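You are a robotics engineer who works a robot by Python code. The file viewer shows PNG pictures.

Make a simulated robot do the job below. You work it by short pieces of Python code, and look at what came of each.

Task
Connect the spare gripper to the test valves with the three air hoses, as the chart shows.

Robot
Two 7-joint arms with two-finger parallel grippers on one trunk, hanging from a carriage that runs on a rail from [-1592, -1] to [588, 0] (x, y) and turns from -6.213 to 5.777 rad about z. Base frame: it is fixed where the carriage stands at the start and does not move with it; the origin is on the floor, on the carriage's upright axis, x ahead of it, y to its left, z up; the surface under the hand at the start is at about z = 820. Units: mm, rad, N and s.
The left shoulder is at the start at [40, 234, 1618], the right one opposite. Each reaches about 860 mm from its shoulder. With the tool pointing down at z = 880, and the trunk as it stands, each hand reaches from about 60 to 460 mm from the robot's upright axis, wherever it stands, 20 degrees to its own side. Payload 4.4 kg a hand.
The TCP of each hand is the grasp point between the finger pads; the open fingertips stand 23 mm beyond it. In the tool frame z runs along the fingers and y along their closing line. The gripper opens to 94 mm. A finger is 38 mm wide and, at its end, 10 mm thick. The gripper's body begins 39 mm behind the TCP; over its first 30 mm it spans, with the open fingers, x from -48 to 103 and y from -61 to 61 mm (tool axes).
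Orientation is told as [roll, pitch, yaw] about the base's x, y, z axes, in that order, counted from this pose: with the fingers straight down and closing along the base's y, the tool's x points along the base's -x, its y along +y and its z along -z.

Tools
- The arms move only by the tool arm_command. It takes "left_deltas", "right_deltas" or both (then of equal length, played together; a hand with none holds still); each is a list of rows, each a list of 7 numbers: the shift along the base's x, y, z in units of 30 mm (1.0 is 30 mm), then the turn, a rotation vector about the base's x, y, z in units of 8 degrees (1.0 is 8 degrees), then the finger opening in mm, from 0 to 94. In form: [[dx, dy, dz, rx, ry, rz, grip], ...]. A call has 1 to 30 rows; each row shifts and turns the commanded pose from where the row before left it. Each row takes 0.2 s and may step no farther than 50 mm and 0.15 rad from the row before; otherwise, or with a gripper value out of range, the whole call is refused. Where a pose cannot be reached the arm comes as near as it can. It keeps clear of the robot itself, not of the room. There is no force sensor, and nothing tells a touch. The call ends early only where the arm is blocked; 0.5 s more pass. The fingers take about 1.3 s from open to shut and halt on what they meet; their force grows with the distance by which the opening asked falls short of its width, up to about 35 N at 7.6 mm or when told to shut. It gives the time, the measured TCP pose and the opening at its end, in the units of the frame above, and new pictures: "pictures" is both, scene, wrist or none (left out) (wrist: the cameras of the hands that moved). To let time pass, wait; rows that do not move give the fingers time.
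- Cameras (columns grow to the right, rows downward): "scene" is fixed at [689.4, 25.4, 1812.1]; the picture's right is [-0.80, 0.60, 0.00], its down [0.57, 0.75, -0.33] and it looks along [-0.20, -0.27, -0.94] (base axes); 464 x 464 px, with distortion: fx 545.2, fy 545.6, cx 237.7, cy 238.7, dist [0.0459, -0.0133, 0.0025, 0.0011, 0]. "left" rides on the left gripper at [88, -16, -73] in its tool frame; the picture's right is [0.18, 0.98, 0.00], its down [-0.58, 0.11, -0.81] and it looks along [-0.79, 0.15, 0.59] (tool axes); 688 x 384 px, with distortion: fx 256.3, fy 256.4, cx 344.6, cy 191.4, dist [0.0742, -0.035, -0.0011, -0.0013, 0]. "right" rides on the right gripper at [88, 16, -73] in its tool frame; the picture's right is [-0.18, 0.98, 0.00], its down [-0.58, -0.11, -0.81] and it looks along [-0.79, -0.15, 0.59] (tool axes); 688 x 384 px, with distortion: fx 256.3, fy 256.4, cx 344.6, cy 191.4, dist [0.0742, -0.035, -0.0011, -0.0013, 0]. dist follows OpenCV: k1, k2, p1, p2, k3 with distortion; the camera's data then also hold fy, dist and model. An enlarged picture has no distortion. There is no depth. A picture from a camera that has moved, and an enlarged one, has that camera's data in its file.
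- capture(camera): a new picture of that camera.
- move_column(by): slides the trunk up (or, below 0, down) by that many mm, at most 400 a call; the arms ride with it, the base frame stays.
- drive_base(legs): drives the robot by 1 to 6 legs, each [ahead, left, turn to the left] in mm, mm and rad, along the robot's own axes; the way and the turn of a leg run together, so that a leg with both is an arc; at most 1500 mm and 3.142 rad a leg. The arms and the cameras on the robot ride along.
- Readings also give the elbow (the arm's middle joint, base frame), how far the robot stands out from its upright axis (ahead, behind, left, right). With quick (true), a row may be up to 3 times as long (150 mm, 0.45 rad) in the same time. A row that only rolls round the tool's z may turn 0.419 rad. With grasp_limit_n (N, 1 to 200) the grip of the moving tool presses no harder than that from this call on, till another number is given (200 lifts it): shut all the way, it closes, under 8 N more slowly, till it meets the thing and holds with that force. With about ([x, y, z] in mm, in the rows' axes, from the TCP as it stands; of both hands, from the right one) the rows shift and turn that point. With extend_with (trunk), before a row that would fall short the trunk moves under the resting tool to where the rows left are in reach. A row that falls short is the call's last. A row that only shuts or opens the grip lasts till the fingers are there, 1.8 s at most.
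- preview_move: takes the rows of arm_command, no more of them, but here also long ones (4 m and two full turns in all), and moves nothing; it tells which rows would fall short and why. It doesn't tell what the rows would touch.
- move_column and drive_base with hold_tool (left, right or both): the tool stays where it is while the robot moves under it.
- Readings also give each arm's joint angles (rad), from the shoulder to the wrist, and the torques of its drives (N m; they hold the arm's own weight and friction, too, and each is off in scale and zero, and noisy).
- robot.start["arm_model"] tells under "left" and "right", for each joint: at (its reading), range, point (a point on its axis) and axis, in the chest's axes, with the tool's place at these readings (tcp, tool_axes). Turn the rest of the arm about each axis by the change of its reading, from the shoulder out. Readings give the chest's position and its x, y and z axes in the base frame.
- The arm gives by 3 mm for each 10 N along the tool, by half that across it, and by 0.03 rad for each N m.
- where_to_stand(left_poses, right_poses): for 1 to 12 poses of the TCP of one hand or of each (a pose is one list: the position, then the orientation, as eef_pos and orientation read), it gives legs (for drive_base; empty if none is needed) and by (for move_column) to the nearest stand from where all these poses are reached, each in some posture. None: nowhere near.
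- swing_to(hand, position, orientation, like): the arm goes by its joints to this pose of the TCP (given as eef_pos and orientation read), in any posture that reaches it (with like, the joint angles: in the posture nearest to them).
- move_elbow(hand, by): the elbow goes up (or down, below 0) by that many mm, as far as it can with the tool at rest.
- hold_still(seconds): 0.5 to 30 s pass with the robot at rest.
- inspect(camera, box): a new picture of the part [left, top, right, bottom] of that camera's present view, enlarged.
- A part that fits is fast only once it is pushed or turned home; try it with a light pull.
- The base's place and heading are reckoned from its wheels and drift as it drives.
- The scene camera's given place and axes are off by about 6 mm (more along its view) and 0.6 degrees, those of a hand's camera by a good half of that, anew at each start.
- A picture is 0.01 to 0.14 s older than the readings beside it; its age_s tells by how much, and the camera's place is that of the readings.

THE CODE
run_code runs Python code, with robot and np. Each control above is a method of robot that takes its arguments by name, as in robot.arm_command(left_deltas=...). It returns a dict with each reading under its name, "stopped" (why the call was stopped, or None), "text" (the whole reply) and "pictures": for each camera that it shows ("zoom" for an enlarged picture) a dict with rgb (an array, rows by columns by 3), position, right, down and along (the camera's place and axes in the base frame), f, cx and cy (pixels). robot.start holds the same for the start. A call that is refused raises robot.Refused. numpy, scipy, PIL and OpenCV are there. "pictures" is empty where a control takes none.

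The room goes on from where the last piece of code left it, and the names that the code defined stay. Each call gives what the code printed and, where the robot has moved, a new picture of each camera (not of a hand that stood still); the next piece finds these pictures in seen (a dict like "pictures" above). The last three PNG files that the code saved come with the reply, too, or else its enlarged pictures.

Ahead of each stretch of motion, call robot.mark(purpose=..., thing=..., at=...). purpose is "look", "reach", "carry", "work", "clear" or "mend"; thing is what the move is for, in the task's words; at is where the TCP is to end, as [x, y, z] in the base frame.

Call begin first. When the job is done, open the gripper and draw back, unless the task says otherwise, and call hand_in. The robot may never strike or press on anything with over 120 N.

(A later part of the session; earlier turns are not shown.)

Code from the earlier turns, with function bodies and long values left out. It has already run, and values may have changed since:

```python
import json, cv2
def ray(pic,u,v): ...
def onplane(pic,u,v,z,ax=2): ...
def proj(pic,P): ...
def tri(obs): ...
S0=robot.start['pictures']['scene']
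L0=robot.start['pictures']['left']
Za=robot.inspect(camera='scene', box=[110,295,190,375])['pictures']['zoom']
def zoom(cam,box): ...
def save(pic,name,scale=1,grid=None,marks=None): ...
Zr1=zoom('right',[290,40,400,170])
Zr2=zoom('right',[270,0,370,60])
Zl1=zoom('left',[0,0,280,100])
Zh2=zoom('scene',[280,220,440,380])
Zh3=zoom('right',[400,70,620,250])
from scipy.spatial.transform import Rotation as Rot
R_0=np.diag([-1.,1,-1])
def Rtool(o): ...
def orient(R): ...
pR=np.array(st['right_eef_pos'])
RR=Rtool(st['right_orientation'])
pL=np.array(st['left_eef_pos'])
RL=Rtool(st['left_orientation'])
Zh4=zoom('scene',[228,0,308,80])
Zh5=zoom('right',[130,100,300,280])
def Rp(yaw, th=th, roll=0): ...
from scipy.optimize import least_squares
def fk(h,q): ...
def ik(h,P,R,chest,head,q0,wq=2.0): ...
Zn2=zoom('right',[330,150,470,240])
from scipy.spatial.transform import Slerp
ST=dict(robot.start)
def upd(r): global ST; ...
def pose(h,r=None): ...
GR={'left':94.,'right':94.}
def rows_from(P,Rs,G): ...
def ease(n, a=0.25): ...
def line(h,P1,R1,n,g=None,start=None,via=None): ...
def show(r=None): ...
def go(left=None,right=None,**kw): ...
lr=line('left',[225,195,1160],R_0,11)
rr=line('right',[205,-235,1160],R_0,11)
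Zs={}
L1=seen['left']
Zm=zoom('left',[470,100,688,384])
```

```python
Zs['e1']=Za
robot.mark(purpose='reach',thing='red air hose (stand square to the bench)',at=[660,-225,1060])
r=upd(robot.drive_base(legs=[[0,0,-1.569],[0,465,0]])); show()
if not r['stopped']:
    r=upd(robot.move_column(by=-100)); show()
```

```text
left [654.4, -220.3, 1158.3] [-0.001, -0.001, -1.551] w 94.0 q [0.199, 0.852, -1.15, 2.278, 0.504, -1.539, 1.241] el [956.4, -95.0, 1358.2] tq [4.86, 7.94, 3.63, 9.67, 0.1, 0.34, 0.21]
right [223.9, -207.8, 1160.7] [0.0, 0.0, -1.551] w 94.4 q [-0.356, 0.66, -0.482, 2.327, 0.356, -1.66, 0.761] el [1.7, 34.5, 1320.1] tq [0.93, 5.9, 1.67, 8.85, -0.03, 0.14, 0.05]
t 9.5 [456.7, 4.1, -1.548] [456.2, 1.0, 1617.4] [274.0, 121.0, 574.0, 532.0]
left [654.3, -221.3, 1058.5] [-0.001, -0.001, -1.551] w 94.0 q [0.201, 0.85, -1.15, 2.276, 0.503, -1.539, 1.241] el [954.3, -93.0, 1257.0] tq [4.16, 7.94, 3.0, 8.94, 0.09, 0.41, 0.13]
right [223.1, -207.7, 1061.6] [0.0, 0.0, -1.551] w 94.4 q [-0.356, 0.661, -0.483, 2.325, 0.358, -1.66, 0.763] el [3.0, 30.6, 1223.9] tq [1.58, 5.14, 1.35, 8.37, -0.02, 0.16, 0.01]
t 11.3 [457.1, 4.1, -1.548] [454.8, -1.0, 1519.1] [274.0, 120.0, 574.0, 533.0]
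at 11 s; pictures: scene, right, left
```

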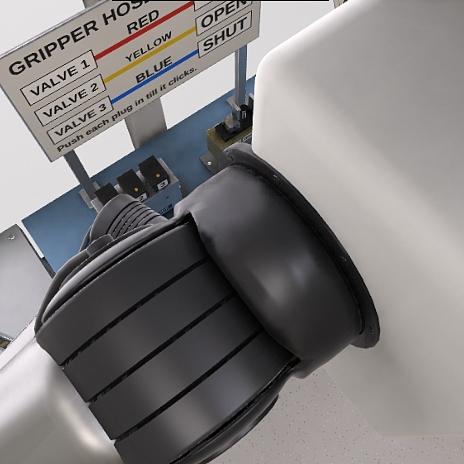

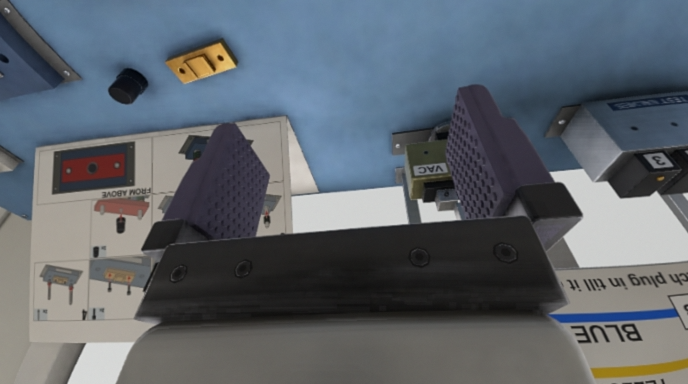

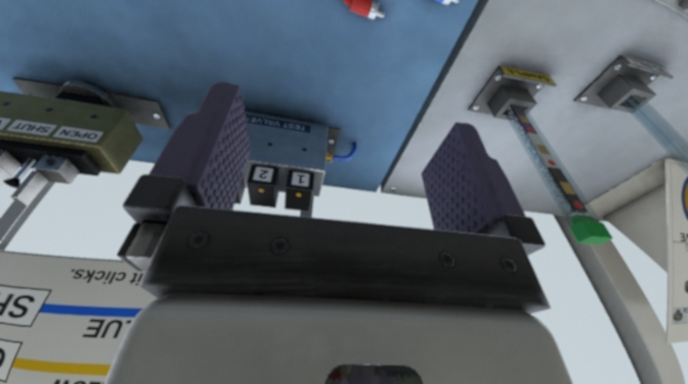

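```python
V={}
def snap(tag,cam,boxes):
    V[tag]={'st':ST,'cam':cam,'full':robot.capture(camera=cam)['pictures'][cam],'z':[zoom(cam,b) for b in boxes]}
    return V[tag]['z']
def gam(p,g=0.7): return 255*(p['rgb']/255.)**g
zl=snap('L2','left',[[215,105,395,215],[0,70,180,200],[320,0,470,60],[450,40,688,170]])
zr=snap('R2','right',[[370,110,510,215],[530,80,688,205],[40,20,250,120]])
save(np.vstack([gam(zl[0]),gam(zl[1])]),'a.png',1.5)
save(np.vstack([gam(zr[0]),gam(zr[1])]),'b.png',1.5)
save(np.vstack([gam(zl[2]),gam(zl[3])]),'c.png',1.5)
print([z['rgb'].shape for z in zl+zr])
```

```text
[(382, 688, 3), (382, 688, 3), (382, 688, 3), (382, 688, 3), (382, 688, 3), (382, 688, 3), (382, 688, 3)]
at 11 s; pictures: a.png, b.png, c.png
```

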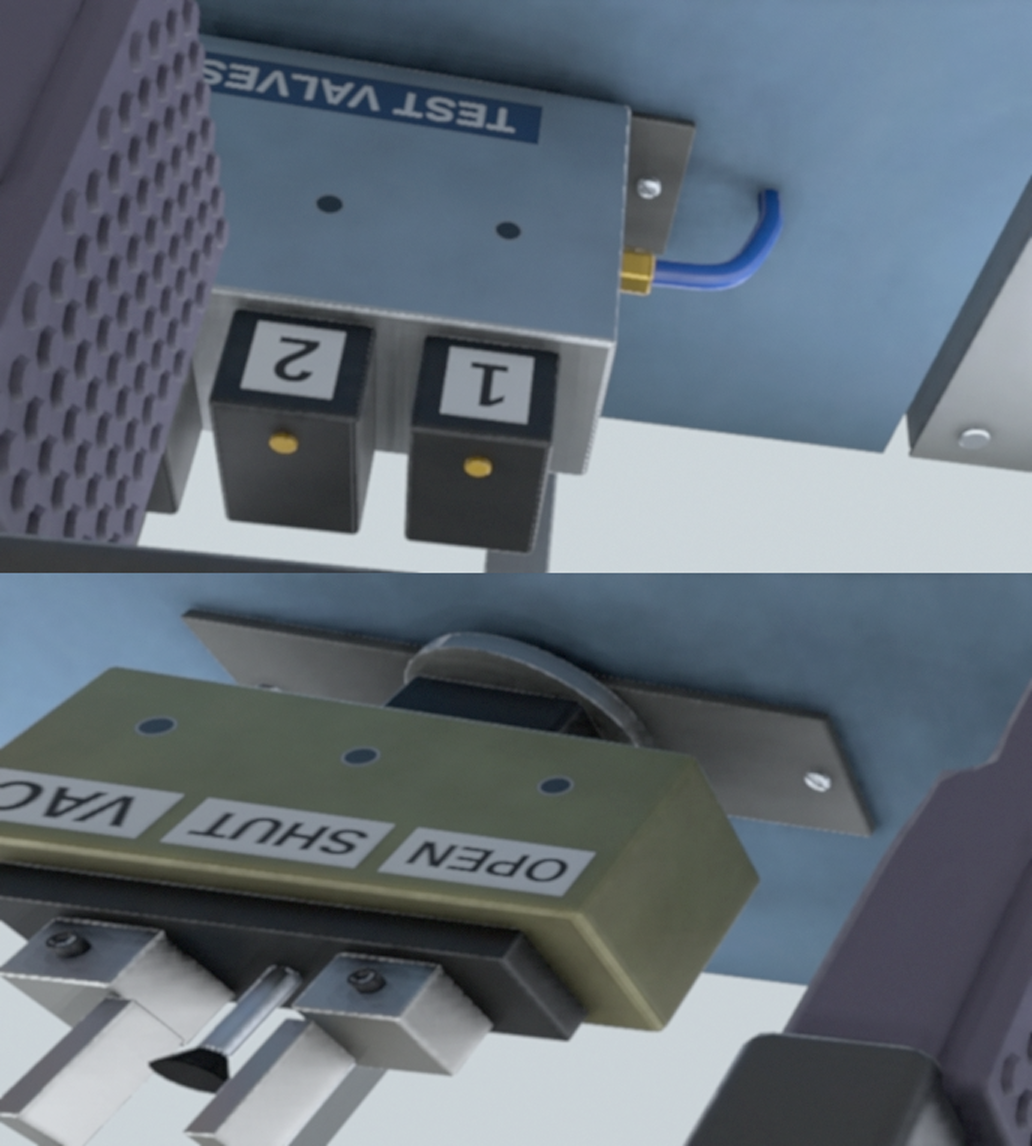

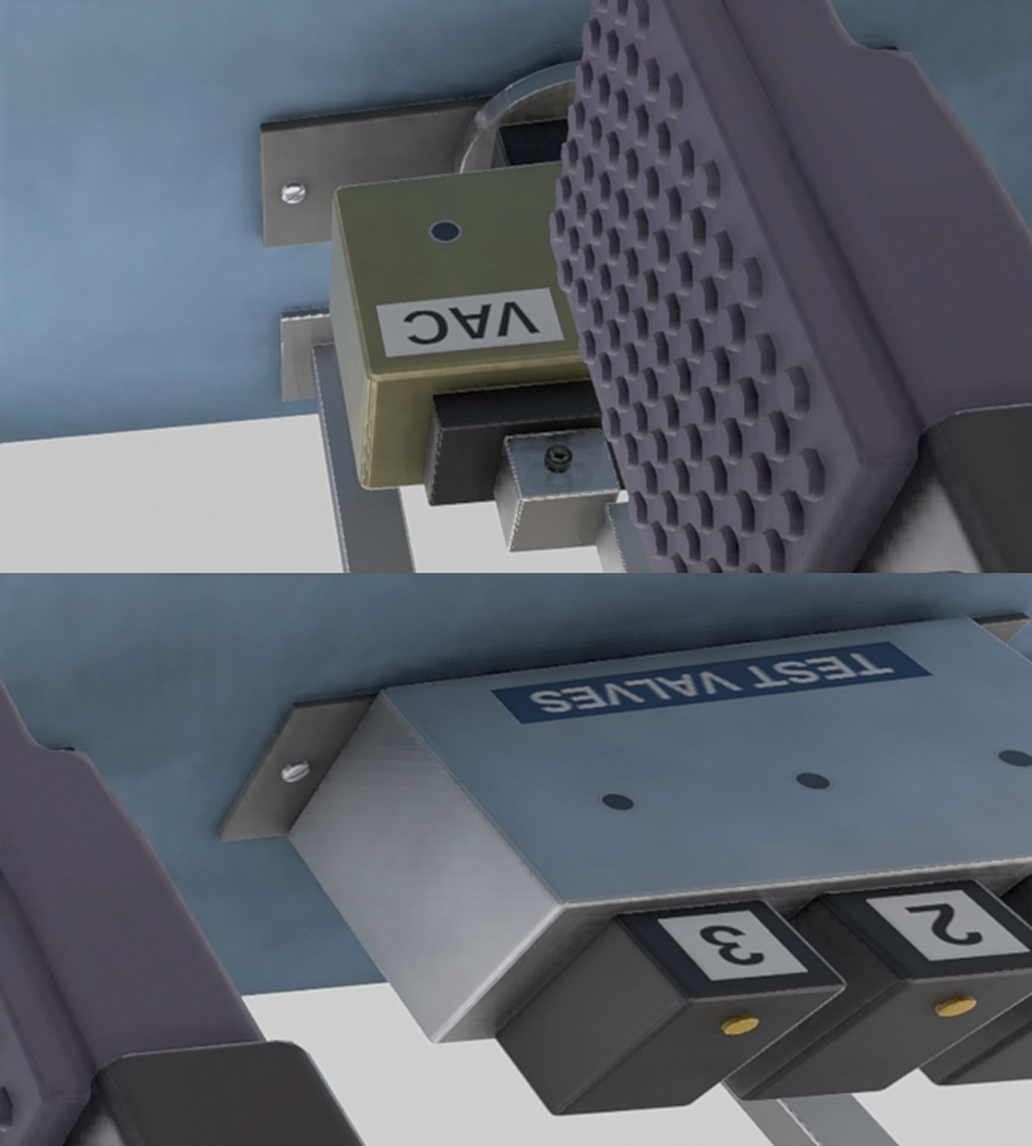

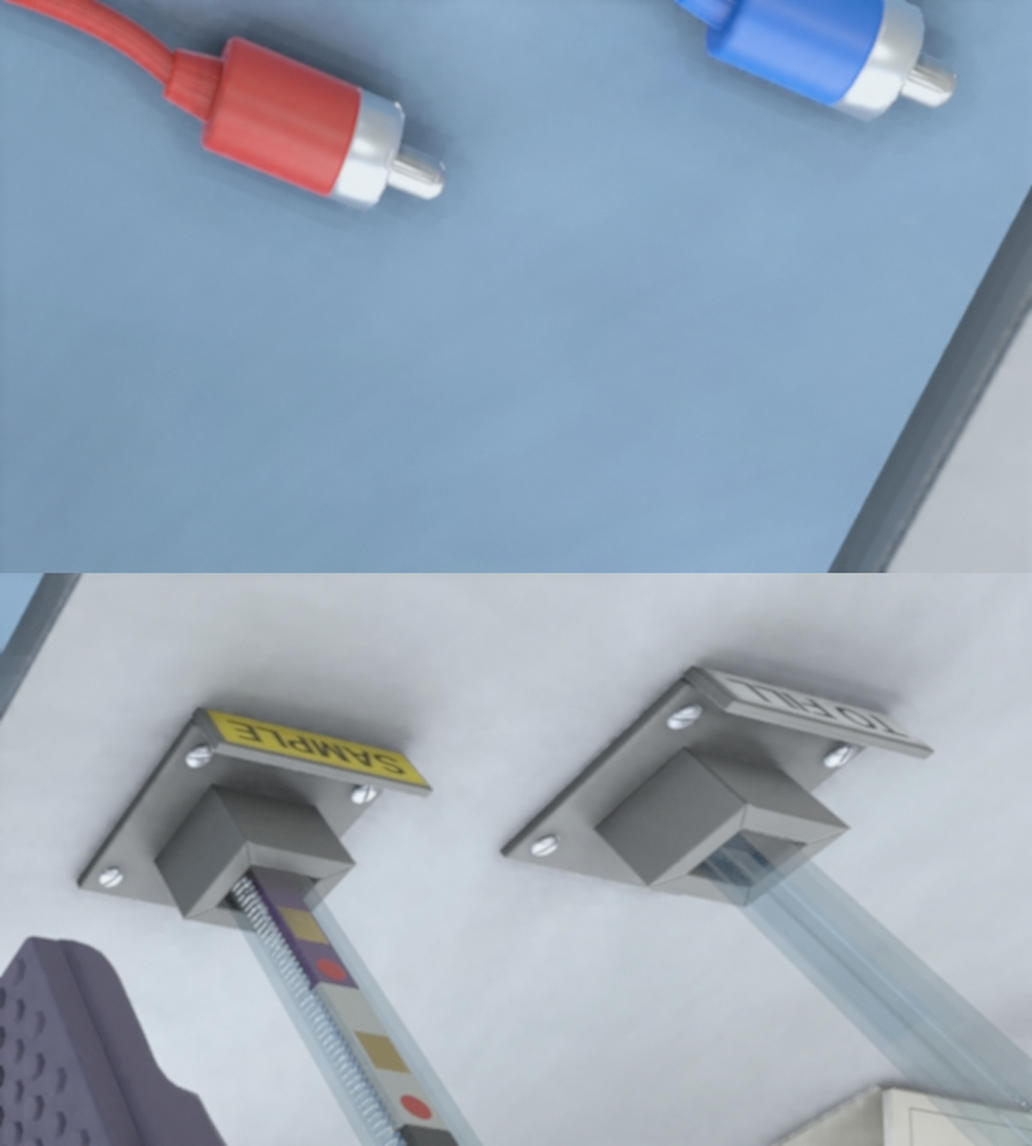

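```python
OBS=[]   # (view, cam, pic, name, u, v, sigma_px)
def dark(pic,u,v,r=14,bright=False,yellow=False):
    im=pic['rgb'].astype(float)
    g=im.mean(2)
    if yellow: g=-(im[...,0]-im[...,2])
    if bright: g=-g
    g=cv2.GaussianBlur(g,(0,0),0.8)
    u0,v0=int(round(u)),int(round(v)); x0,y0=max(0,u0-r),max(0,v0-r)
    w=g[y0:v0+r+1,x0:u0+r+1]
    c=np.median(g[v0-1:v0+2,u0-1:u0+2]); bg=np.median(np.r_[w[0],w[-1],w[:,0],w[:,-1]])
    m=(w<(c+bg)/2).astype(np.uint8)
    n,lab=cv2.connectedComponents(m); l=lab[v0-y0,u0-x0]
    if l==0: print('no blob',u,v); return u,v
    ys,xs=np.nonzero(lab==l); uu,vv=xs.mean()+x0,ys.mean()+y0
    if np.hypot(uu-u,vv-v)>r/3: print('far blob',u,v,uu,vv); return u,v
    return uu,vv
def add(view,cam,pic,pts,sc=1.0,yoff=0,r=14,sig=1.0,xoff=0):
    for n,(X,Y) in pts.items():
        u=(X-xoff+0.5)/sc-0.5; v=(Y-yoff+0.5)/sc-0.5; s=1.2*sig
        if n[0]=='h': u,v=dark(pic,u,v,r); s=0.5*sig
        OBS.append((view,cam,pic,n,u,v,s))
add('L2','left',zl[0],dict(h2=(329,204),h1=(508,230),b1=(477,466),b2=(283,443),sv1=(649,188),vtfp=(613,342),vbfp=(628,106),tvA=(541,107),tvB=(537,144),
   l1a=(448,346),l1b=(534,357),l1c=(528,424),l1d=(440,412),l2a=(257,321),l2b=(346,332),l2c=(334,400),l2d=(240,388),c1tp=(551,443),c1tm=(411,425),c1bp=(558,354),c1bm=(426,337),c2tp=(361,419),c2tm=(211,400),sn0=(974,437),vpp=(695,125)),1.5)
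add('L2','left',zl[1],dict(hV=(156,726),hS=(360,756),hO=(555,785),sg1=(817,781),js2=(62,944),js1=(364,981),gtfp=(578,915),gbfp=(692,757),gbfm=(117,668),lOa=(595,852),lOb=(563,896),lOc=(379,873),lOd=(415,829),lSa=(393,825),lSb=(357,868),lSc=(161,843),lSd=(207,799),lVa=(184,794),lVb=(137,839),j1tp=(411,1020),j1tm=(295,1006),j2tp=(112,985),kp=(497,962),gpp=(828,720),gpm=(183,615)),1.5,573,r=20)
add('R2','right',zr[0],dict(hV=(444,231),sg2=(293,192),js2=(559,459),gbfm=(337,187),gtfm=(371,377),lVa=(550,288),lVb=(564,341),lVc=(387,357),lVd=(376,304),j2tm=(522,497),j2tp=(617,489),km=(441,428),gpm=(262,127)),1.5)
add('R2','right',zr[1],dict(h3=(618,802),h2=(812,780),h1=(1014,758),sv2=(295,771),b3=(740,1025),b2=(955,1007),vtfm=(563,905),vbfm=(383,690),vbfp=(971,618),tvA=(889,641),tvB=(932,675),tvC=(522,724),tvD=(491,690),l3a=(658,918),l3b=(749,908),l3c=(808,971),l3d=(713,982),l2a=(867,899),l2b=(962,889),l2d=(927,962),c3tm=(692,998),c3tp=(845,987),c3bm=(619,915),c2tm=(907,980)),1.5,573,r=20)
add('S','scene',Zs['v'],dict(h1=(150,343.5),h2=(271,265),h3=(389,188),b1=(82,224),b2=(209.5,142),b3=(335,62),sv1=(31,404),vtfp=(47,354),vbfp=(104,453),vtfm=(451,91),tvA=(165,409),tvB=(158,391),tvC=(414,221),tvD=(417,241),l1a=(147,267),l1b=(92,305),l1c=(77,279),l1d=(135,242),l2a=(273,186),l2b=(219,222),l2c=(207,196),l2d=(263,161),l3a=(394,108),l3b=(341,144),l3c=(331,117),l3d=(386,83),c1tp=(54,284),c1tm=(151,221),c2tp=(184,198),c2tm=(276,139),c3tp=(310,118),c3tm=(401,60)),r=18)
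add('S','scene',Zs['g'],dict(hO=(158,317),hS=(267,245.5),hV=(374.5,176),sg1=(25,367),js1=(176,168),js2=(328,70),gtfp=(94,289),gbfp=(99,380),gtfm=(434,66),lOa=(108,316),lOb=(107,292),lOc=(207,226),lOd=(208,250),lSa=(221,243),lSb=(219,218),lSc=(319,153),lSd=(318,178),lVa=(331,170),lVb=(331,145),lVc=(430,82),lVd=(428,106),j1tp=(142,164),j1tm=(199,128),j2tp=(294,67),j2tm=(348,33),kp=(115,232),km=(391,53)),r=18)
add('R0','right',Zr1,dict(b1=(361,344),b2=(348,294),b3=(334,236),sv2=(300,62),vtfm=(349,153),vtfp=(385,336)))
add('R0','right',Zr2,dict(gtfp=(435,202),kp=(381,157)),sig=2)
add('L0','left',Zl1,dict(b1=(29,52),h1=(148.5,15),vtfp=(141,93),sn0=(167.5,215),vbfp=(235,38)),r=10)
PRE={'S','R0','L0'}
def skewR(w): return Rot.from_rotvec(w).as_matrix()
CAL={}; PT={}; VW={}
def campose(view,cam,pic,cal=None,vw=None,drift=None):
    cal=cal if cal is not None else CAL.get(cam,np.zeros(6)); vw=vw if vw is not None else VW.get(view,np.zeros(6))
    Rc=np.array([pic['right'],pic['down'],pic['along']]).T; p=np.array(pic['position'],float)
    p=p+Rc@cal[:3]+vw[:3]; Rc=skewR(vw[3:])@Rc@skewR(cal[3:])
    if view in PRE:
        d=drift if drift is not None else CAL.get('drift',np.zeros(3))
        Rz=skewR([0,0,d[2]]); c=np.array([457,0,0]); p=Rz@(p-c)+c+[d[0],d[1],0]; Rc=Rz@Rc
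    return p,Rc
def fix(pic,cam,view=None):
    p,Rc=campose(view,cam,pic); q=dict(pic); q.update(position=p,right=Rc[:,0],down=Rc[:,1],along=Rc[:,2]); return q
EXTRA=[]  # callables (pts dict, cal dict)-> residual list
def BA(verbose=True):
    from collections import Counter, defaultdict
    cnt=defaultdict(set)
    for o in OBS: cnt[o[3]].add(o[0])
    names=sorted(n for n in cnt if len(cnt[n])>1); ob=[o for o in OBS if o[3] in names]
    views=sorted({o[0] for o in ob}); cams=['left','right','scene']
    nr=[]
    for o in ob:
        p=o[2]; _,d=ray(p,o[4],o[5]); Rc=np.array([p['right'],p['down'],p['along']]); d=np.linalg.solve(Rc.T,d); nr.append(d[:2]/d[2])
    nr=np.array(nr); sg=np.array([np.hypot(o[6]/o[2]['f'],2e-4) for o in ob])
    for n in names:
        if n not in PT: PT[n]=tri([(fix(o[2],o[1],o[0]),o[4],o[5]) for o in ob if o[3]==n])[0]
    vinfo={o[0]:(o[1],o[2]) for o in ob}
    vi=np.array([views.index(o[0]) for o in ob]); pi=np.array([names.index(o[3]) for o in ob])
    x0=np.r_[np.concatenate([CAL.get(c,np.zeros(6)) for c in cams]),CAL.get('drift',np.zeros(3)),np.concatenate([VW.get(v,np.zeros(6)) for v in views]),np.concatenate([PT[n] for n in names])]
    nv=len(views)
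    def unpack(x): return {**{c:x[6*i:6*i+6] for i,c in enumerate(cams)},'drift':x[18:21]}, x[21:21+6*nv].reshape(nv,6), x[21+6*nv:].reshape(-1,3)
    def res(x):
        cal,vw,P=unpack(x)
        pp=[campose(v,*vinfo[v],cal[vinfo[v][0]],vw[i],cal['drift']) for i,v in enumerate(views)]
        C=np.array([a for a,b in pp]); Rs=np.array([b for a,b in pp])
        X=np.einsum('nij,ni->nj',Rs[vi],P[pi]-C[vi]); e=(X[:,:2]/X[:,2:]-nr)/sg[:,None]
        e=e/np.sqrt(np.sqrt(1+(e**2).sum(1,keepdims=True)/4))
        pr=[cal['left']/np.r_[[2.2]*3,[.004]*3],cal['right']/np.r_[[2.2]*3,[.004]*3],cal['scene']/np.r_[4,4,8,[.008]*3],cal['drift']/[10,10,.02],(vw/np.r_[[.6]*3,[.001]*3]).ravel()]
        pd=dict(zip(names,P))
        return np.concatenate([e.ravel(),*pr,*[np.atleast_1d(f(pd,cal)) for f in EXTRA]])
    sc=np.r_[np.tile([1,1,1,.002,.002,.002],3),1,1,.002,np.tile([1,1,1,.002,.002,.002],nv),np.ones(3*len(names))]
    s=least_squares(res,x0,x_scale=sc,method='lm')
    cal,vw,P=unpack(s.x); CAL.update(cal); VW.update(dict(zip(views,vw))); PT.update(dict(zip(names,P)))
    cov=np.linalg.inv(s.jac.T@s.jac); sd=np.sqrt(np.diag(cov))
    e=s.fun[:2*len(ob)].reshape(-1,2)
    if verbose:
        print('rms',np.sqrt((e**2).mean()).round(2),'n',len(ob))
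        for o,ee in zip(ob,e):
            if np.linalg.norm(ee)>3: print('  out',o[0],o[3],ee)
        for i,c in enumerate(cams): print(c,cal[c][:3].round(2),np.degrees(cal[c][3:]).round(2),'sd',sd[6*i:6*i+3].round(1),np.degrees(sd[6*i+3:6*i+6]).round(2))
        print('drift',cal['drift'])
    return dict(zip(names,sd[21+6*nv:].reshape(-1,3)))
def upright(pd,cal):
    r=[]
    for a,b in (('h1','h2'),('h2','h3'),('hO','hS'),('hS','hV'),('b1','b2'),('b2','b3'),('vtfp','vtfm'),('gtfp','gtfm'),('sv1','sv2'),('sg1','sg2')):
        if a in pd and b in pd: r.append((pd[a][2]-pd[b][2])/0.15)
    for a,b in (('vtfp','vbfp'),('gtfp','gbfp')):
        r+=list((pd[a][:2]-pd[b][:2])/0.6)
    return np.array(r)
EXTRA.append(upright)
sd=BA()
for n in sorted(PT): print(n,PT[n].round(1),sd[n].round(1))
```

```text
rms 0.45 n 152
left [ 0.97  1.89 -1.72] [-0.17  0.01 -0.13] sd [1.7 1.7 1.6] [0.16 0.16 0.12]
right [ 0.13 -1.72  1.5 ] [-0.12 -0.22 -0.17] sd [1.8 1.7 1.7] [0.14 0.15 0.13]
scene [-3.33 -1.64  6.03] [ 0.52  0.26 -0.33] sd [2.9 2.6 3.9] [0.14 0.16 0.2 ]
drift [ 3.254  1.023 -0.   ]
b1 [ 633.4 -403.1  946.6] [1.9 2.2 2.2]
b2 [ 588.4 -403.2  946.6] [1.8 2.2 2.2]
b3 [ 543.6 -403.1  946.6] [1.8 2.1 2.2]
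c1tm [ 616.8 -393.   944.4] [1.9 2.3 2.4]
c1tp [ 650.  -392.9  944.7] [1.9 2.3 2.4]
c2tm [ 572.2 -393.1  944.4] [1.8 2.1 2.2]
c2tp [ 605.  -393.7  943.9] [1.9 2.3 2.4]
c3tm [ 527.2 -392.3  944.8] [1.8 2.1 2.2]
c3tp [ 559.7 -393.2  944.6] [1.8 2.1 2.2]
gbfm [ 280.4 -388.8  861. ] [2.  2.2 2.5]
gbfp [ 417.3 -388.5  862.2] [1.7 2.1 2.5]
gpm [ 264.7 -399.3  823.6] [2.  2.3 2.7]
gtfm [ 280.2 -389.   924. ] [1.9 2.2 2.2]
gtfp [ 417.8 -388.7  924. ] [1.7 2.  2.2]
h1 [ 633.6 -387.8  882.4] [1.9 2.2 2.4]
h2 [ 588.5 -387.8  882.4] [1.8 2.1 2.4]
h3 [ 543.6 -387.6  882.3] [1.7 2.1 2.4]
hO [ 393.6 -387.   882.4] [1.7 2.1 2.3]
hS [ 348.7 -386.8  882.4] [1.8 2.1 2.3]
hV [ 303.8 -386.8  882.3] [1.9 2.1 2.3]
j1tm [ 367.  -401.   953.4] [1.9 2.2 2.2]
j1tp [ 389.  -402.6  952.1] [1.9 2.2 2.3]
j2tm [ 309.1 -400.4  953.7] [1.9 2.2 2.1]
j2tp [ 330.  -401.4  953. ] [1.8 2.1 2.1]
js1 [ 378.8 -397.7  946. ] [1.8 2.1 2.2]
js2 [ 318.6 -397.5  946. ] [1.8 2.1 2.1]
km [ 294.3 -395.4  935.9] [1.9 2.2 2.2]
kp [ 403.4 -395.5  936.7] [1.7 2.  2.1]
l1a [ 623.1 -393.1  919.2] [1.9 2.3 2.5]
l1b [ 643.6 -392.   920. ] [1.9 2.3 2.5]
l1c [ 643.8 -392.1  940.6] [1.9 2.3 2.4]
l1d [ 623.4 -392.1  940.2] [1.9 2.3 2.4]
l2a [ 578.2 -391.4  920.9] [1.8 2.1 2.3]
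l2b [ 598.4 -391.4  920.6] [1.8 2.1 2.3]
l2c [ 598.7 -391.6  941. ] [1.8 2.3 2.4]
l2d [ 578.2 -391.9  940.5] [1.8 2.1 2.2]
l3a [ 533.6 -391.6  920.3] [1.8 2.1 2.3]
l3b [ 553.5 -391.3  920.1] [1.8 2.1 2.3]
l3c [ 553.8 -391.7  940.1] [1.8 2.1 2.2]
l3d [ 533.9 -391.6  940.4] [1.8 2.1 2.2]
lOa [ 413.5 -387.   904.2] [1.8 2.1 2.5]
lOb [ 413.8 -387.   920.3] [1.8 2.1 2.4]
lOc [ 374.3 -386.9  920.9] [1.8 2.1 2.3]
lOd [ 373.5 -386.7  905.2] [1.9 2.1 2.4]
lSa [ 368.6 -386.5  904.9] [1.9 2.1 2.4]
lSb [ 369.1 -387.1  920.1] [1.9 2.1 2.3]
lSc [ 329.1 -386.9  920.6] [1.9 2.1 2.3]
lSd [ 328.4 -387.   904.5] [1.9 2.2 2.4]
lVa [ 323.8 -386.6  904.6] [1.8 2.1 2.3]
lVb [ 323.9 -387.2  920.3] [1.8 2.1 2.2]
lVc [ 283.9 -386.5  920.6] [1.9 2.2 2.3]
lVd [ 283.4 -386.4  904.8] [1.9 2.2 2.4]
sg1 [ 424.6 -423.4  826.8] [1.9 2.4 3.1]
sn0 [ 819.6 -525.2  820.5] [4.2 6.8 5.9]
sv1 [ 673.5 -418.4  825.4] [2.  2.4 3. ]
sv2 [ 503.7 -418.   825.4] [1.9 2.4 3. ]
tvA [ 638.7 -387.8  832.6] [1.9 2.2 2.7]
tvB [ 638.4 -387.7  848.2] [1.9 2.2 2.6]
tvC [ 538.4 -387.3  848.8] [1.8 2.1 2.6]
tvD [ 539.1 -387.6  832.7] [1.8 2.1 2.7]
vbfp [ 663.2 -388.8  826.2] [2.  2.2 2.7]
vtfm [ 514.6 -389.2  914.2] [1.7 2.1 2.3]
vtfp [ 662.6 -389.4  914.2] [1.9 2.2 2.3]
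at 11 s; pictures: none, as the robot has not moved
```

```python
def toolpic(pic,p,R):
    q=dict(pic); q.update(position=R.T@(pic['position']-p),right=R.T@pic['right'],down=R.T@pic['down'],along=R.T@pic['along']); return q
def fixpre(pic,cam):
    # scene camera in the old (undrifted) frame
    p,Rc=campose('x',cam,pic,vw=np.zeros(6)); q=dict(pic); q.update(position=p,right=Rc[:,0],down=Rc[:,1],along=Rc[:,2]); return q
a=toolpic(fixpre(Zh2,'scene'),pL,RL); b=toolpic(fixpre(Zh4,'scene'),pR,RR)
print('box corner +y',tri([(a,135,368),(b,125,116)]))
print('box corner -y',tri([(a,76,292),(b,40,27)]))
print('rail corner',tri([(a,236,411),(b,299,193)]))
for y in (14,16,18): print(y,onplane(b,125,116,y,1),onplane(b,201,76,y,1))
print('rail bottom corner at z=-39',onplane(b,299,193,-39),'tip',onplane(b,331,396,23),onplane(b,454,326,23))
# pads from right camera
for z,uvs,y in ((Zh3,[(241,39),(236,50),(213,172),(335,255)],47),(Zh5,[(382,51),(380,62),(453,158),(290,265)],-47)):
    t=toolpic(fixpre(z,'right'),pR,RR)
    for uv in uvs: print(uv,[onplane(t,*uv,y+np.sign(y)*d,1).round(1) for d in (0,2,4)])
# plug from scene zoom
for nm,z,pts in (('red1',Za,[(212,134.5),(243,119.5),(258,112),(316,84),(337,71)]),('red2',Zs['e2'],[(379,69),(358,81),(342,89),(289,116),(274,124)])):
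    f=fix(z,'scene','S'); P=np.array([onplane(f,*uv,828) for uv in pts]); print(nm,P.round(1),np.linalg.norm(np.diff(P,axis=0),axis=1))
f=fix(Za,'scene','S'); print('dia',np.linalg.norm(onplane(f,277,77,828)-onplane(f,299,118,828)))
```

```text
box corner +y (array([-43.859,  14.202, -48.39 ]), [0.51, 0.51])
box corner -y (array([-42.59 , -17.286, -45.309]), [0.71, 0.71])
rail corner (array([-23.094,  45.501, -39.856]), [1.57, 1.57])
14 [-43.062  14.    -47.871] [-23.023  14.    -46.176]
16 [-44.676  16.    -50.752] [-24.746  16.    -49.066]
18 [-46.289  18.    -53.633] [-26.469  18.    -51.956]
rail bottom corner at z=-39 [-20.999  45.42  -39.   ] tip [-13.655  55.575  23.   ] [20.96  57.319 23.   ]
(241, 39) [array([25. , 47. , 18.1]), array([20.9, 49. , 23.9]), array([16.8, 51. , 29.6])]
(236, 50) [array([21.7, 47. , 19.7]), array([17.4, 49. , 25.5]), array([13.1, 51. , 31.4])]
(213, 172) [array([-11.4,  47. ,  20.7]), array([-17.8,  49. ,  26.6]), array([-24.2,  51. ,  32.5])]
(335, 255) [array([ 24.9,  47. , -29.4]), array([ 20.8,  49. , -26.8]), array([ 16.7,  51. , -24.1])]
(382, 51) [array([ 23., -47.,  21.]), array([ 20.9, -49. ,  23.9]), array([ 18.9, -51. ,  26.9])]
(380, 62) [array([ 22.4, -47. ,  18.2]), array([ 20.3, -49. ,  21. ]), array([ 18.2, -51. ,  23.9])]
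(453, 158) [array([-12.7, -47. ,  21. ]), array([-16., -49.,  24.]), array([-19.2, -51. ,  26.9])]
(290, 265) [array([ 24.6, -47. , -30.9]), array([ 22.6, -49. , -29.6]), array([ 20.6, -51. , -28.3])]
red1 [[ 698.9 -236.   828. ]
 [ 688.5 -234.2  828. ]
 [ 683.4 -233.3  828. ]
 [ 663.9 -229.9  828. ]
 [ 656.3 -229.4  828. ]] [10.527  5.138 19.817  7.627]
red2 [[ 145.  -163.5  828. ]
 [ 153.9 -164.4  828. ]
 [ 160.3 -165.4  828. ]
 [ 181.7 -168.7  828. ]
 [ 187.8 -169.5  828. ]] [ 8.899  6.516 21.594  6.16 ]
dia 15.02246858634232
at 11 s; pictures: none, as the robot has not moved
```

```python
PL={}
for nm,z,pts in (('red1',Za,[(212,134.5),(243,119.5),(316,84)]),('blue1',Za,[(75,335),(105,319),(178,279)]),('yellow1',Za,[(195,437),(226,421),(299,381)]),
                 ('red2',Zs['e2'],[(379,69),(358,81),(289,116)]),('blue2',Zs['e2'],[(268,215),(246,228),(177,263)]),('yellow2',Zs['e2'],[(399,311),(378,325),(308,360)])):
    f=fix(z,'scene','S'); P=np.array([onplane(f,*uv,828) for uv in pts]); d=P[0]-P[2]
    PL[nm]=(P[1],np.arctan2(d[1],d[0])); print(nm,P[0].round(1),P[1].round(1),np.degrees(PL[nm][1]).round(1))
TH=np.radians(6); OFF={'left':31.5,'right':32.5}
def grasp(h,nm,z):
    c,yaw=PL[nm]; d=np.array([np.cos(yaw),np.sin(yaw),0]); P=c-OFF[h]*d; P[2]=z
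    return P,Rp(yaw,TH)
PgL,RgL=grasp('left','red1',900); PgR,RgR=grasp('right','red2',900); print(PgL,PgR)
lr=line('left',PgL,RgL,15,32); rr=line('right',PgR,RgR,15,30)
print(np.linalg.norm(np.array(rr)[:,3:6],axis=1).max()*np.radians(8))
print(robot.preview_move(left_deltas=lr,right_deltas=rr)['text'])
```

```text
red1 [ 698.9 -236.   828. ] [ 688.5 -234.2  828. ] -9.9
blue1 [ 766.5 -209.3  828. ] [ 756.5 -207.9  828. ] -7.5
yellow1 [ 754. -162.  828.] [ 743.9 -160.4  828. ] -8.2
red2 [ 145.  -163.5  828. ] [ 153.9 -164.4  828. ] 171.9
blue2 [ 211.9 -145.6  828. ] [ 221.  -146.5  828. ] 171.9
yellow2 [200.2 -93.7 828. ] [209.2 -94.1 828. ] 171.9
[ 657.455 -228.734  900.   ] [ 186.061 -168.988  900.   ]
0.14097028492788555
every row is in reach
at 11 s; pictures: scene
```

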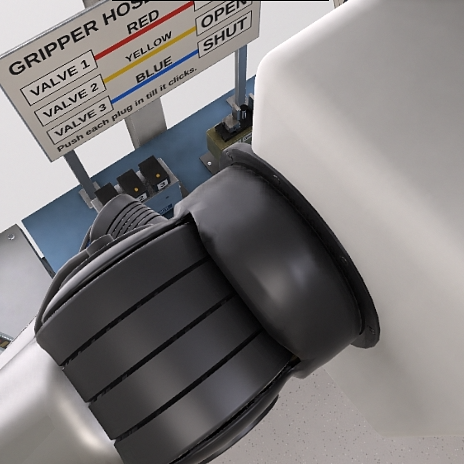

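```python
V['R2']['z']+= [zoom('right',b) for b in ([0,0,150,110],[0,110,200,230],[150,20,260,95])]
V['L2']['z']+= [zoom('left',b) for b in ([540,160,688,260],[560,0,688,70])]
CMD={}
def move(left=None,right=None,n=None,**kw):
    # left/right = dict(P=,R=,g=,via=)
    rows={}
    for h,t in (('left',left),('right',right)):
        if t is None: continue
        rows[h]=line(h,t['P'],t['R'],n,t.get('g'),start=t.get('start'),via=t.get('via')); CMD[h]=(np.array(t['P'],float),t['R'])
    r=go(rows.get('left'),rows.get('right'),**kw); err(list(rows)); return r
def err(hs=('left','right')):
    for h in hs:
        p,R=pose(h); print(h,'at',p,'err',(p-CMD[h][0]).round(1),'rot err deg',np.degrees(Rot.from_matrix(R@CMD[h][1].T).as_rotvec()).round(2),'w',ST[h+'_gripper_width'],'tq',ST[h+'_joint torques'])
robot.mark(purpose='reach',thing='red air hose, both plugs',at=[657,-229,846])
r=move(dict(P=PgL,R=RgL,g=32),dict(P=PgR,R=RgR,g=30),15); show()
```

```text
left at [ 658.3 -227.6  900.1] err [0.8 1.1 0.1] rot err deg [0.3  0.05 0.36] w 32.1 tq [1.8, 5.34, 1.91, 9.74, 0.04, 0.26, 0.16]
right at [ 185.9 -169.   900.1] err [-0.2 -0.   0.1] rot err deg [ 0.03 -0.16 -0.04] w 30.0 tq [-2.19, 0.97, -0.34, 8.62, -0.02, 0.03, 0.07]
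left [658.3, -227.6, 900.1] [0.005, -0.103, -0.167] w 32.1 q [-0.115, 0.529, -0.829, 1.752, 0.188, -1.349, 2.246] el [854.9, -14.9, 1184.7] tq [1.8, 5.34, 1.91, 9.74, 0.04, 0.26, 0.16]
right [185.9, -169.0, 900.1] [-0.001, -0.102, 3.0] w 30.0 q [-0.567, 0.08, -0.012, 1.841, -0.038, -1.297, 1.796] el [189.0, 131.6, 1187.0] tq [-2.19, 0.97, -0.34, 8.62, -0.02, 0.03, 0.07]
t 14.7 [457.1, 4.1, -1.548] [454.7, 0.4, 1517.0] [286.0, 199.0, 486.0, 317.0]
at 15 s; pictures: scene, right, left, 046_zoom.png, 047_zoom.png, 048_zoom.png
```

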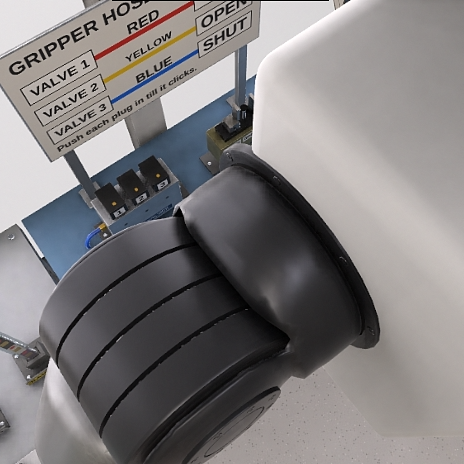

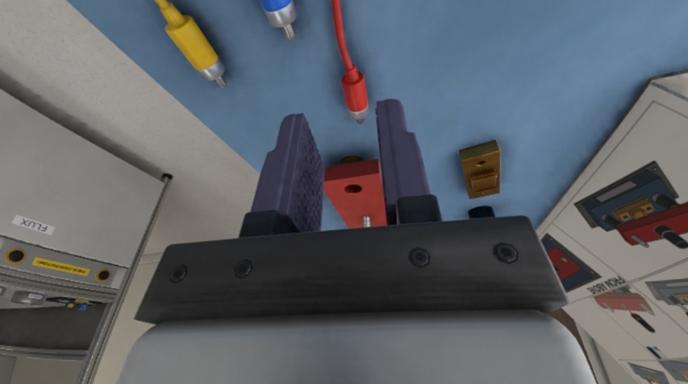

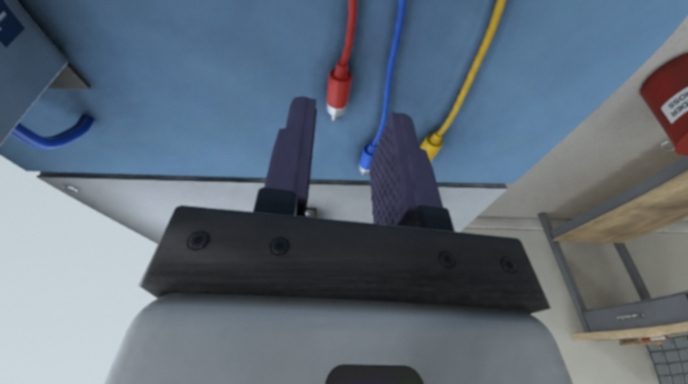

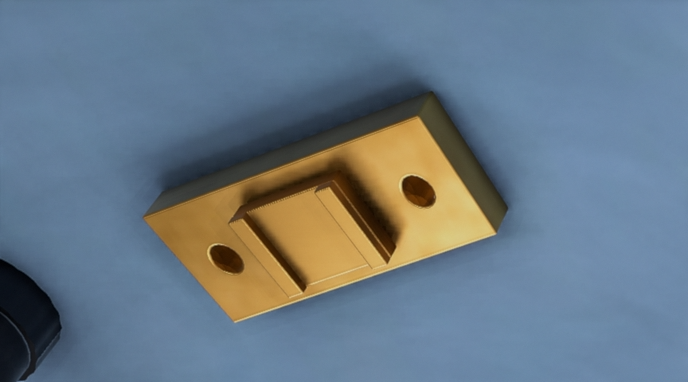

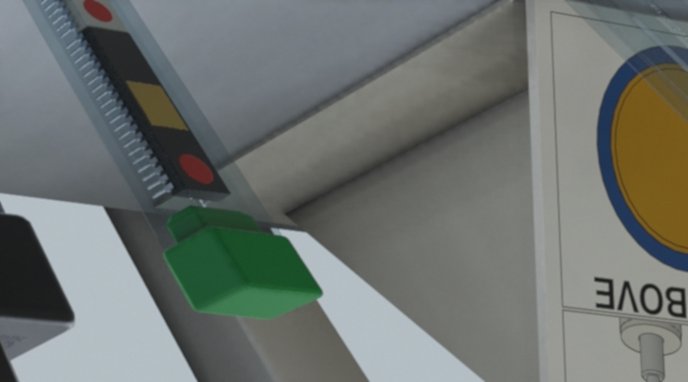

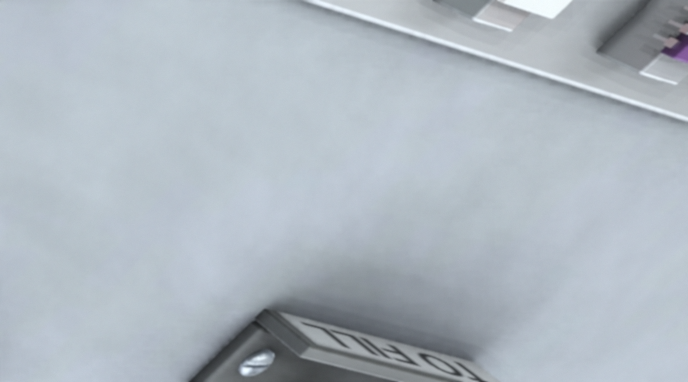

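```python
zl3=snap('L3','left',[[270,50,420,134],[0,0,130,150],[20,160,140,215],[330,120,450,185]])
zr3=snap('R3','right',[[280,52,430,136],[140,0,320,100],[430,130,545,205],[520,60,688,300]])
save(np.vstack([gam(zl3[0]),gam(zl3[1])]),'a.png',1.5)
save(np.vstack([gam(zr3[0]),gam(zr3[1])]),'b.png',1.5)
save(np.vstack([gam(zr3[2]),gam(zl3[2])]),'c.png',1.5)
```

```text
at 15 s; pictures: a.png, b.png, c.png
```

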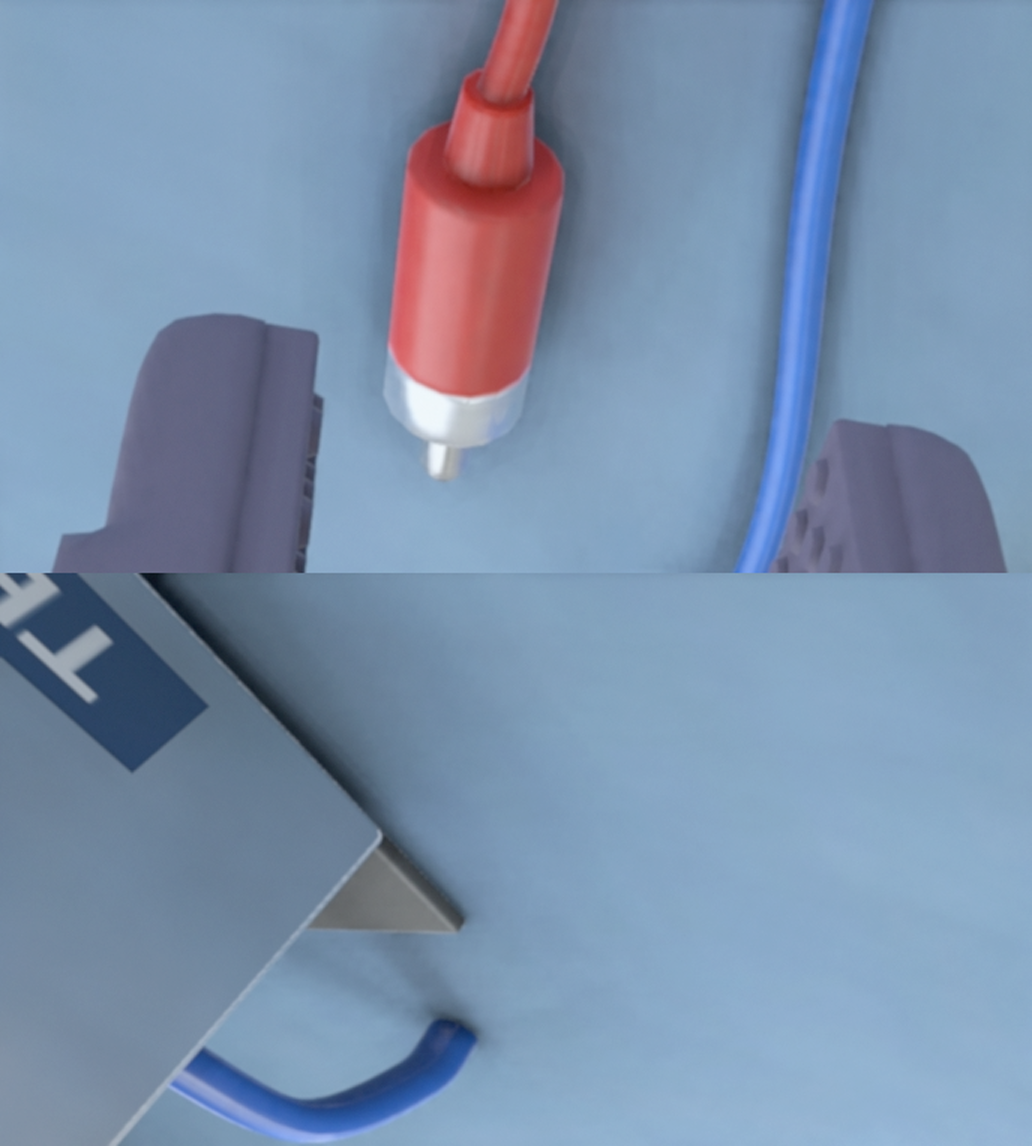

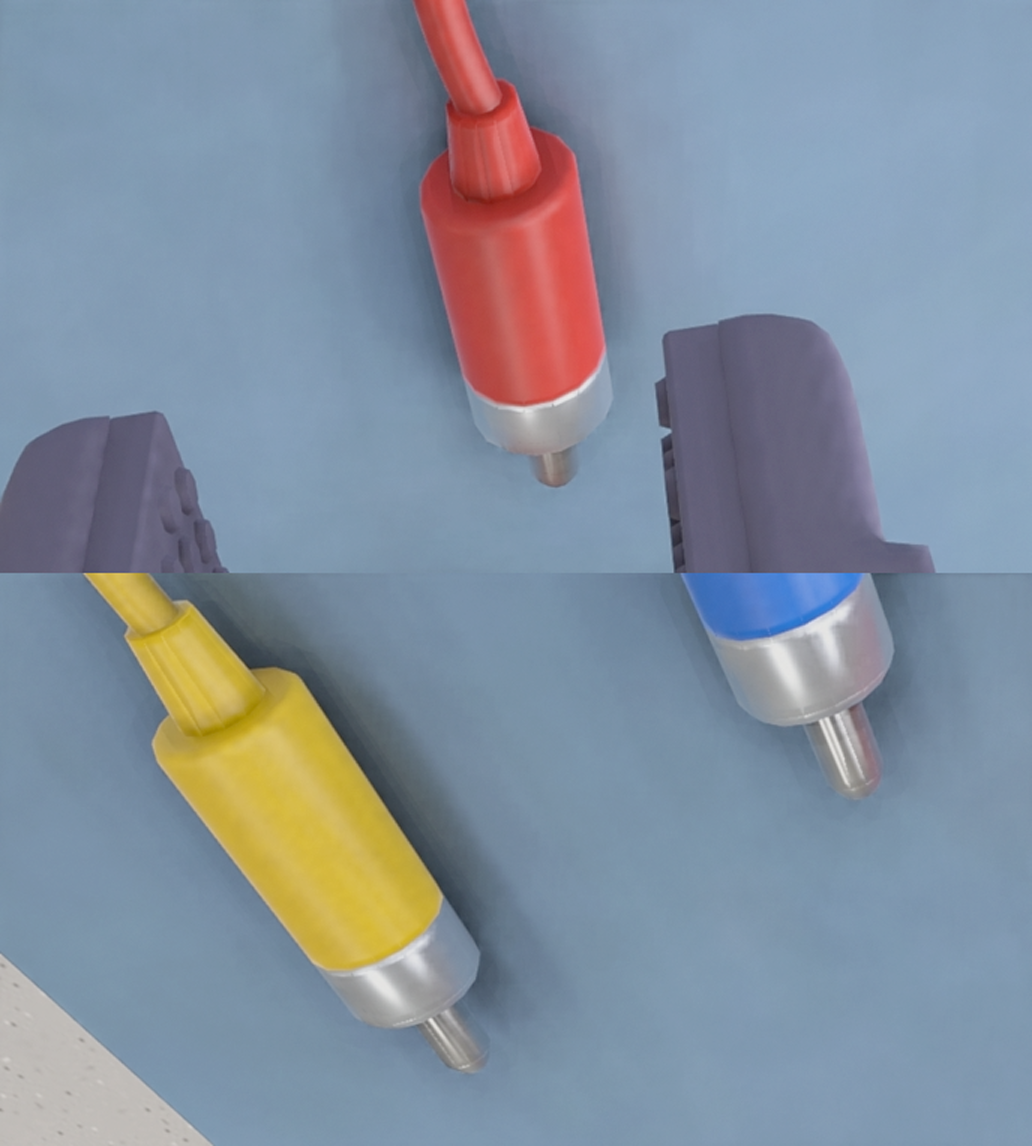

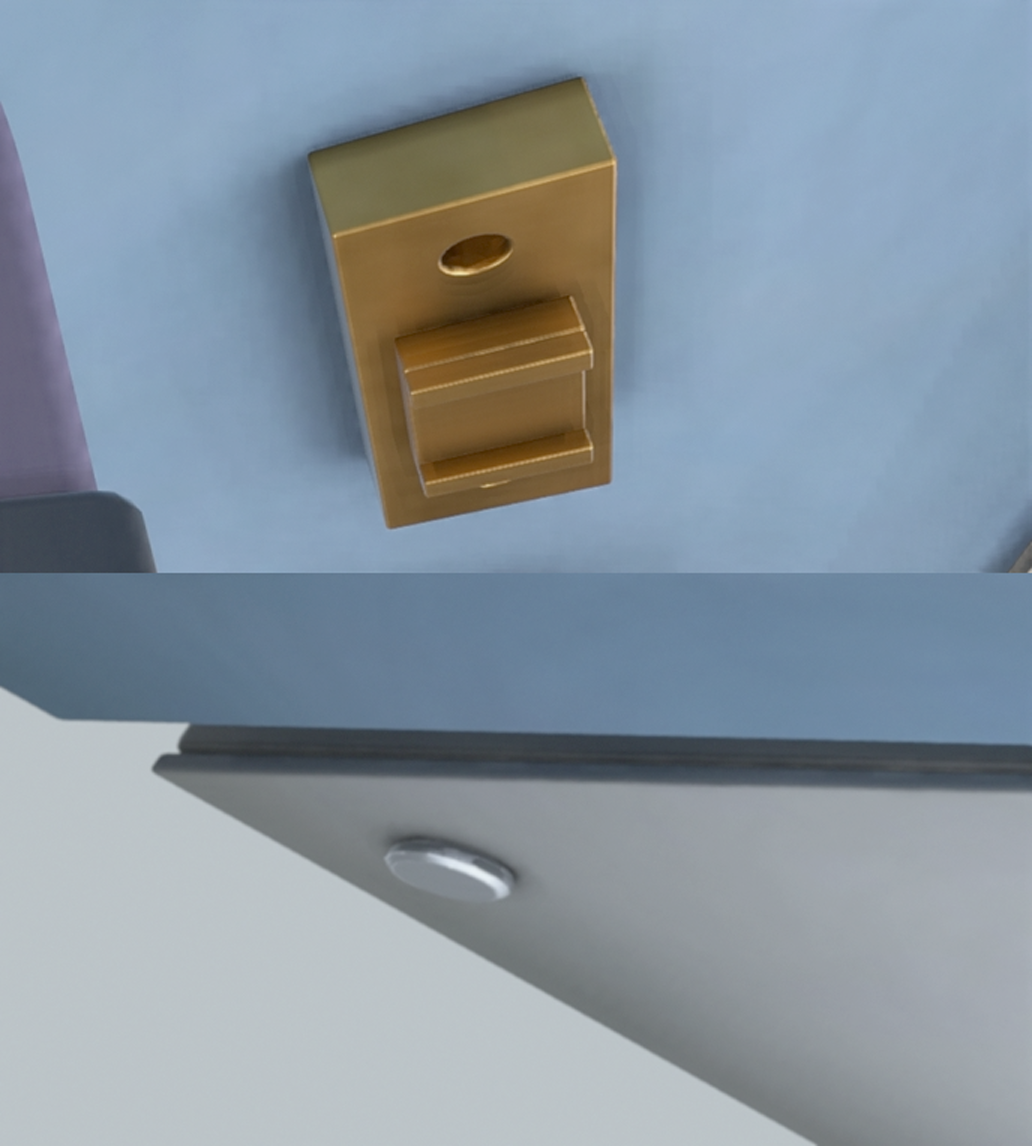

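```python
TZ={}
TZ['left']=[zoom('left',[130,190,330,300]),zoom('left',[400,210,580,320])]
TZ['right']=[zoom('right',[110,215,300,325]),zoom('right',[385,205,585,320])]
TZst=ST
save(np.vstack([gam(z,.55) for z in TZ['left']]),'a.png',1.5)
save(np.vstack([gam(z,.55) for z in TZ['right']]),'b.png',1.5)
```

```text
at 15 s; pictures: a.png, b.png
```

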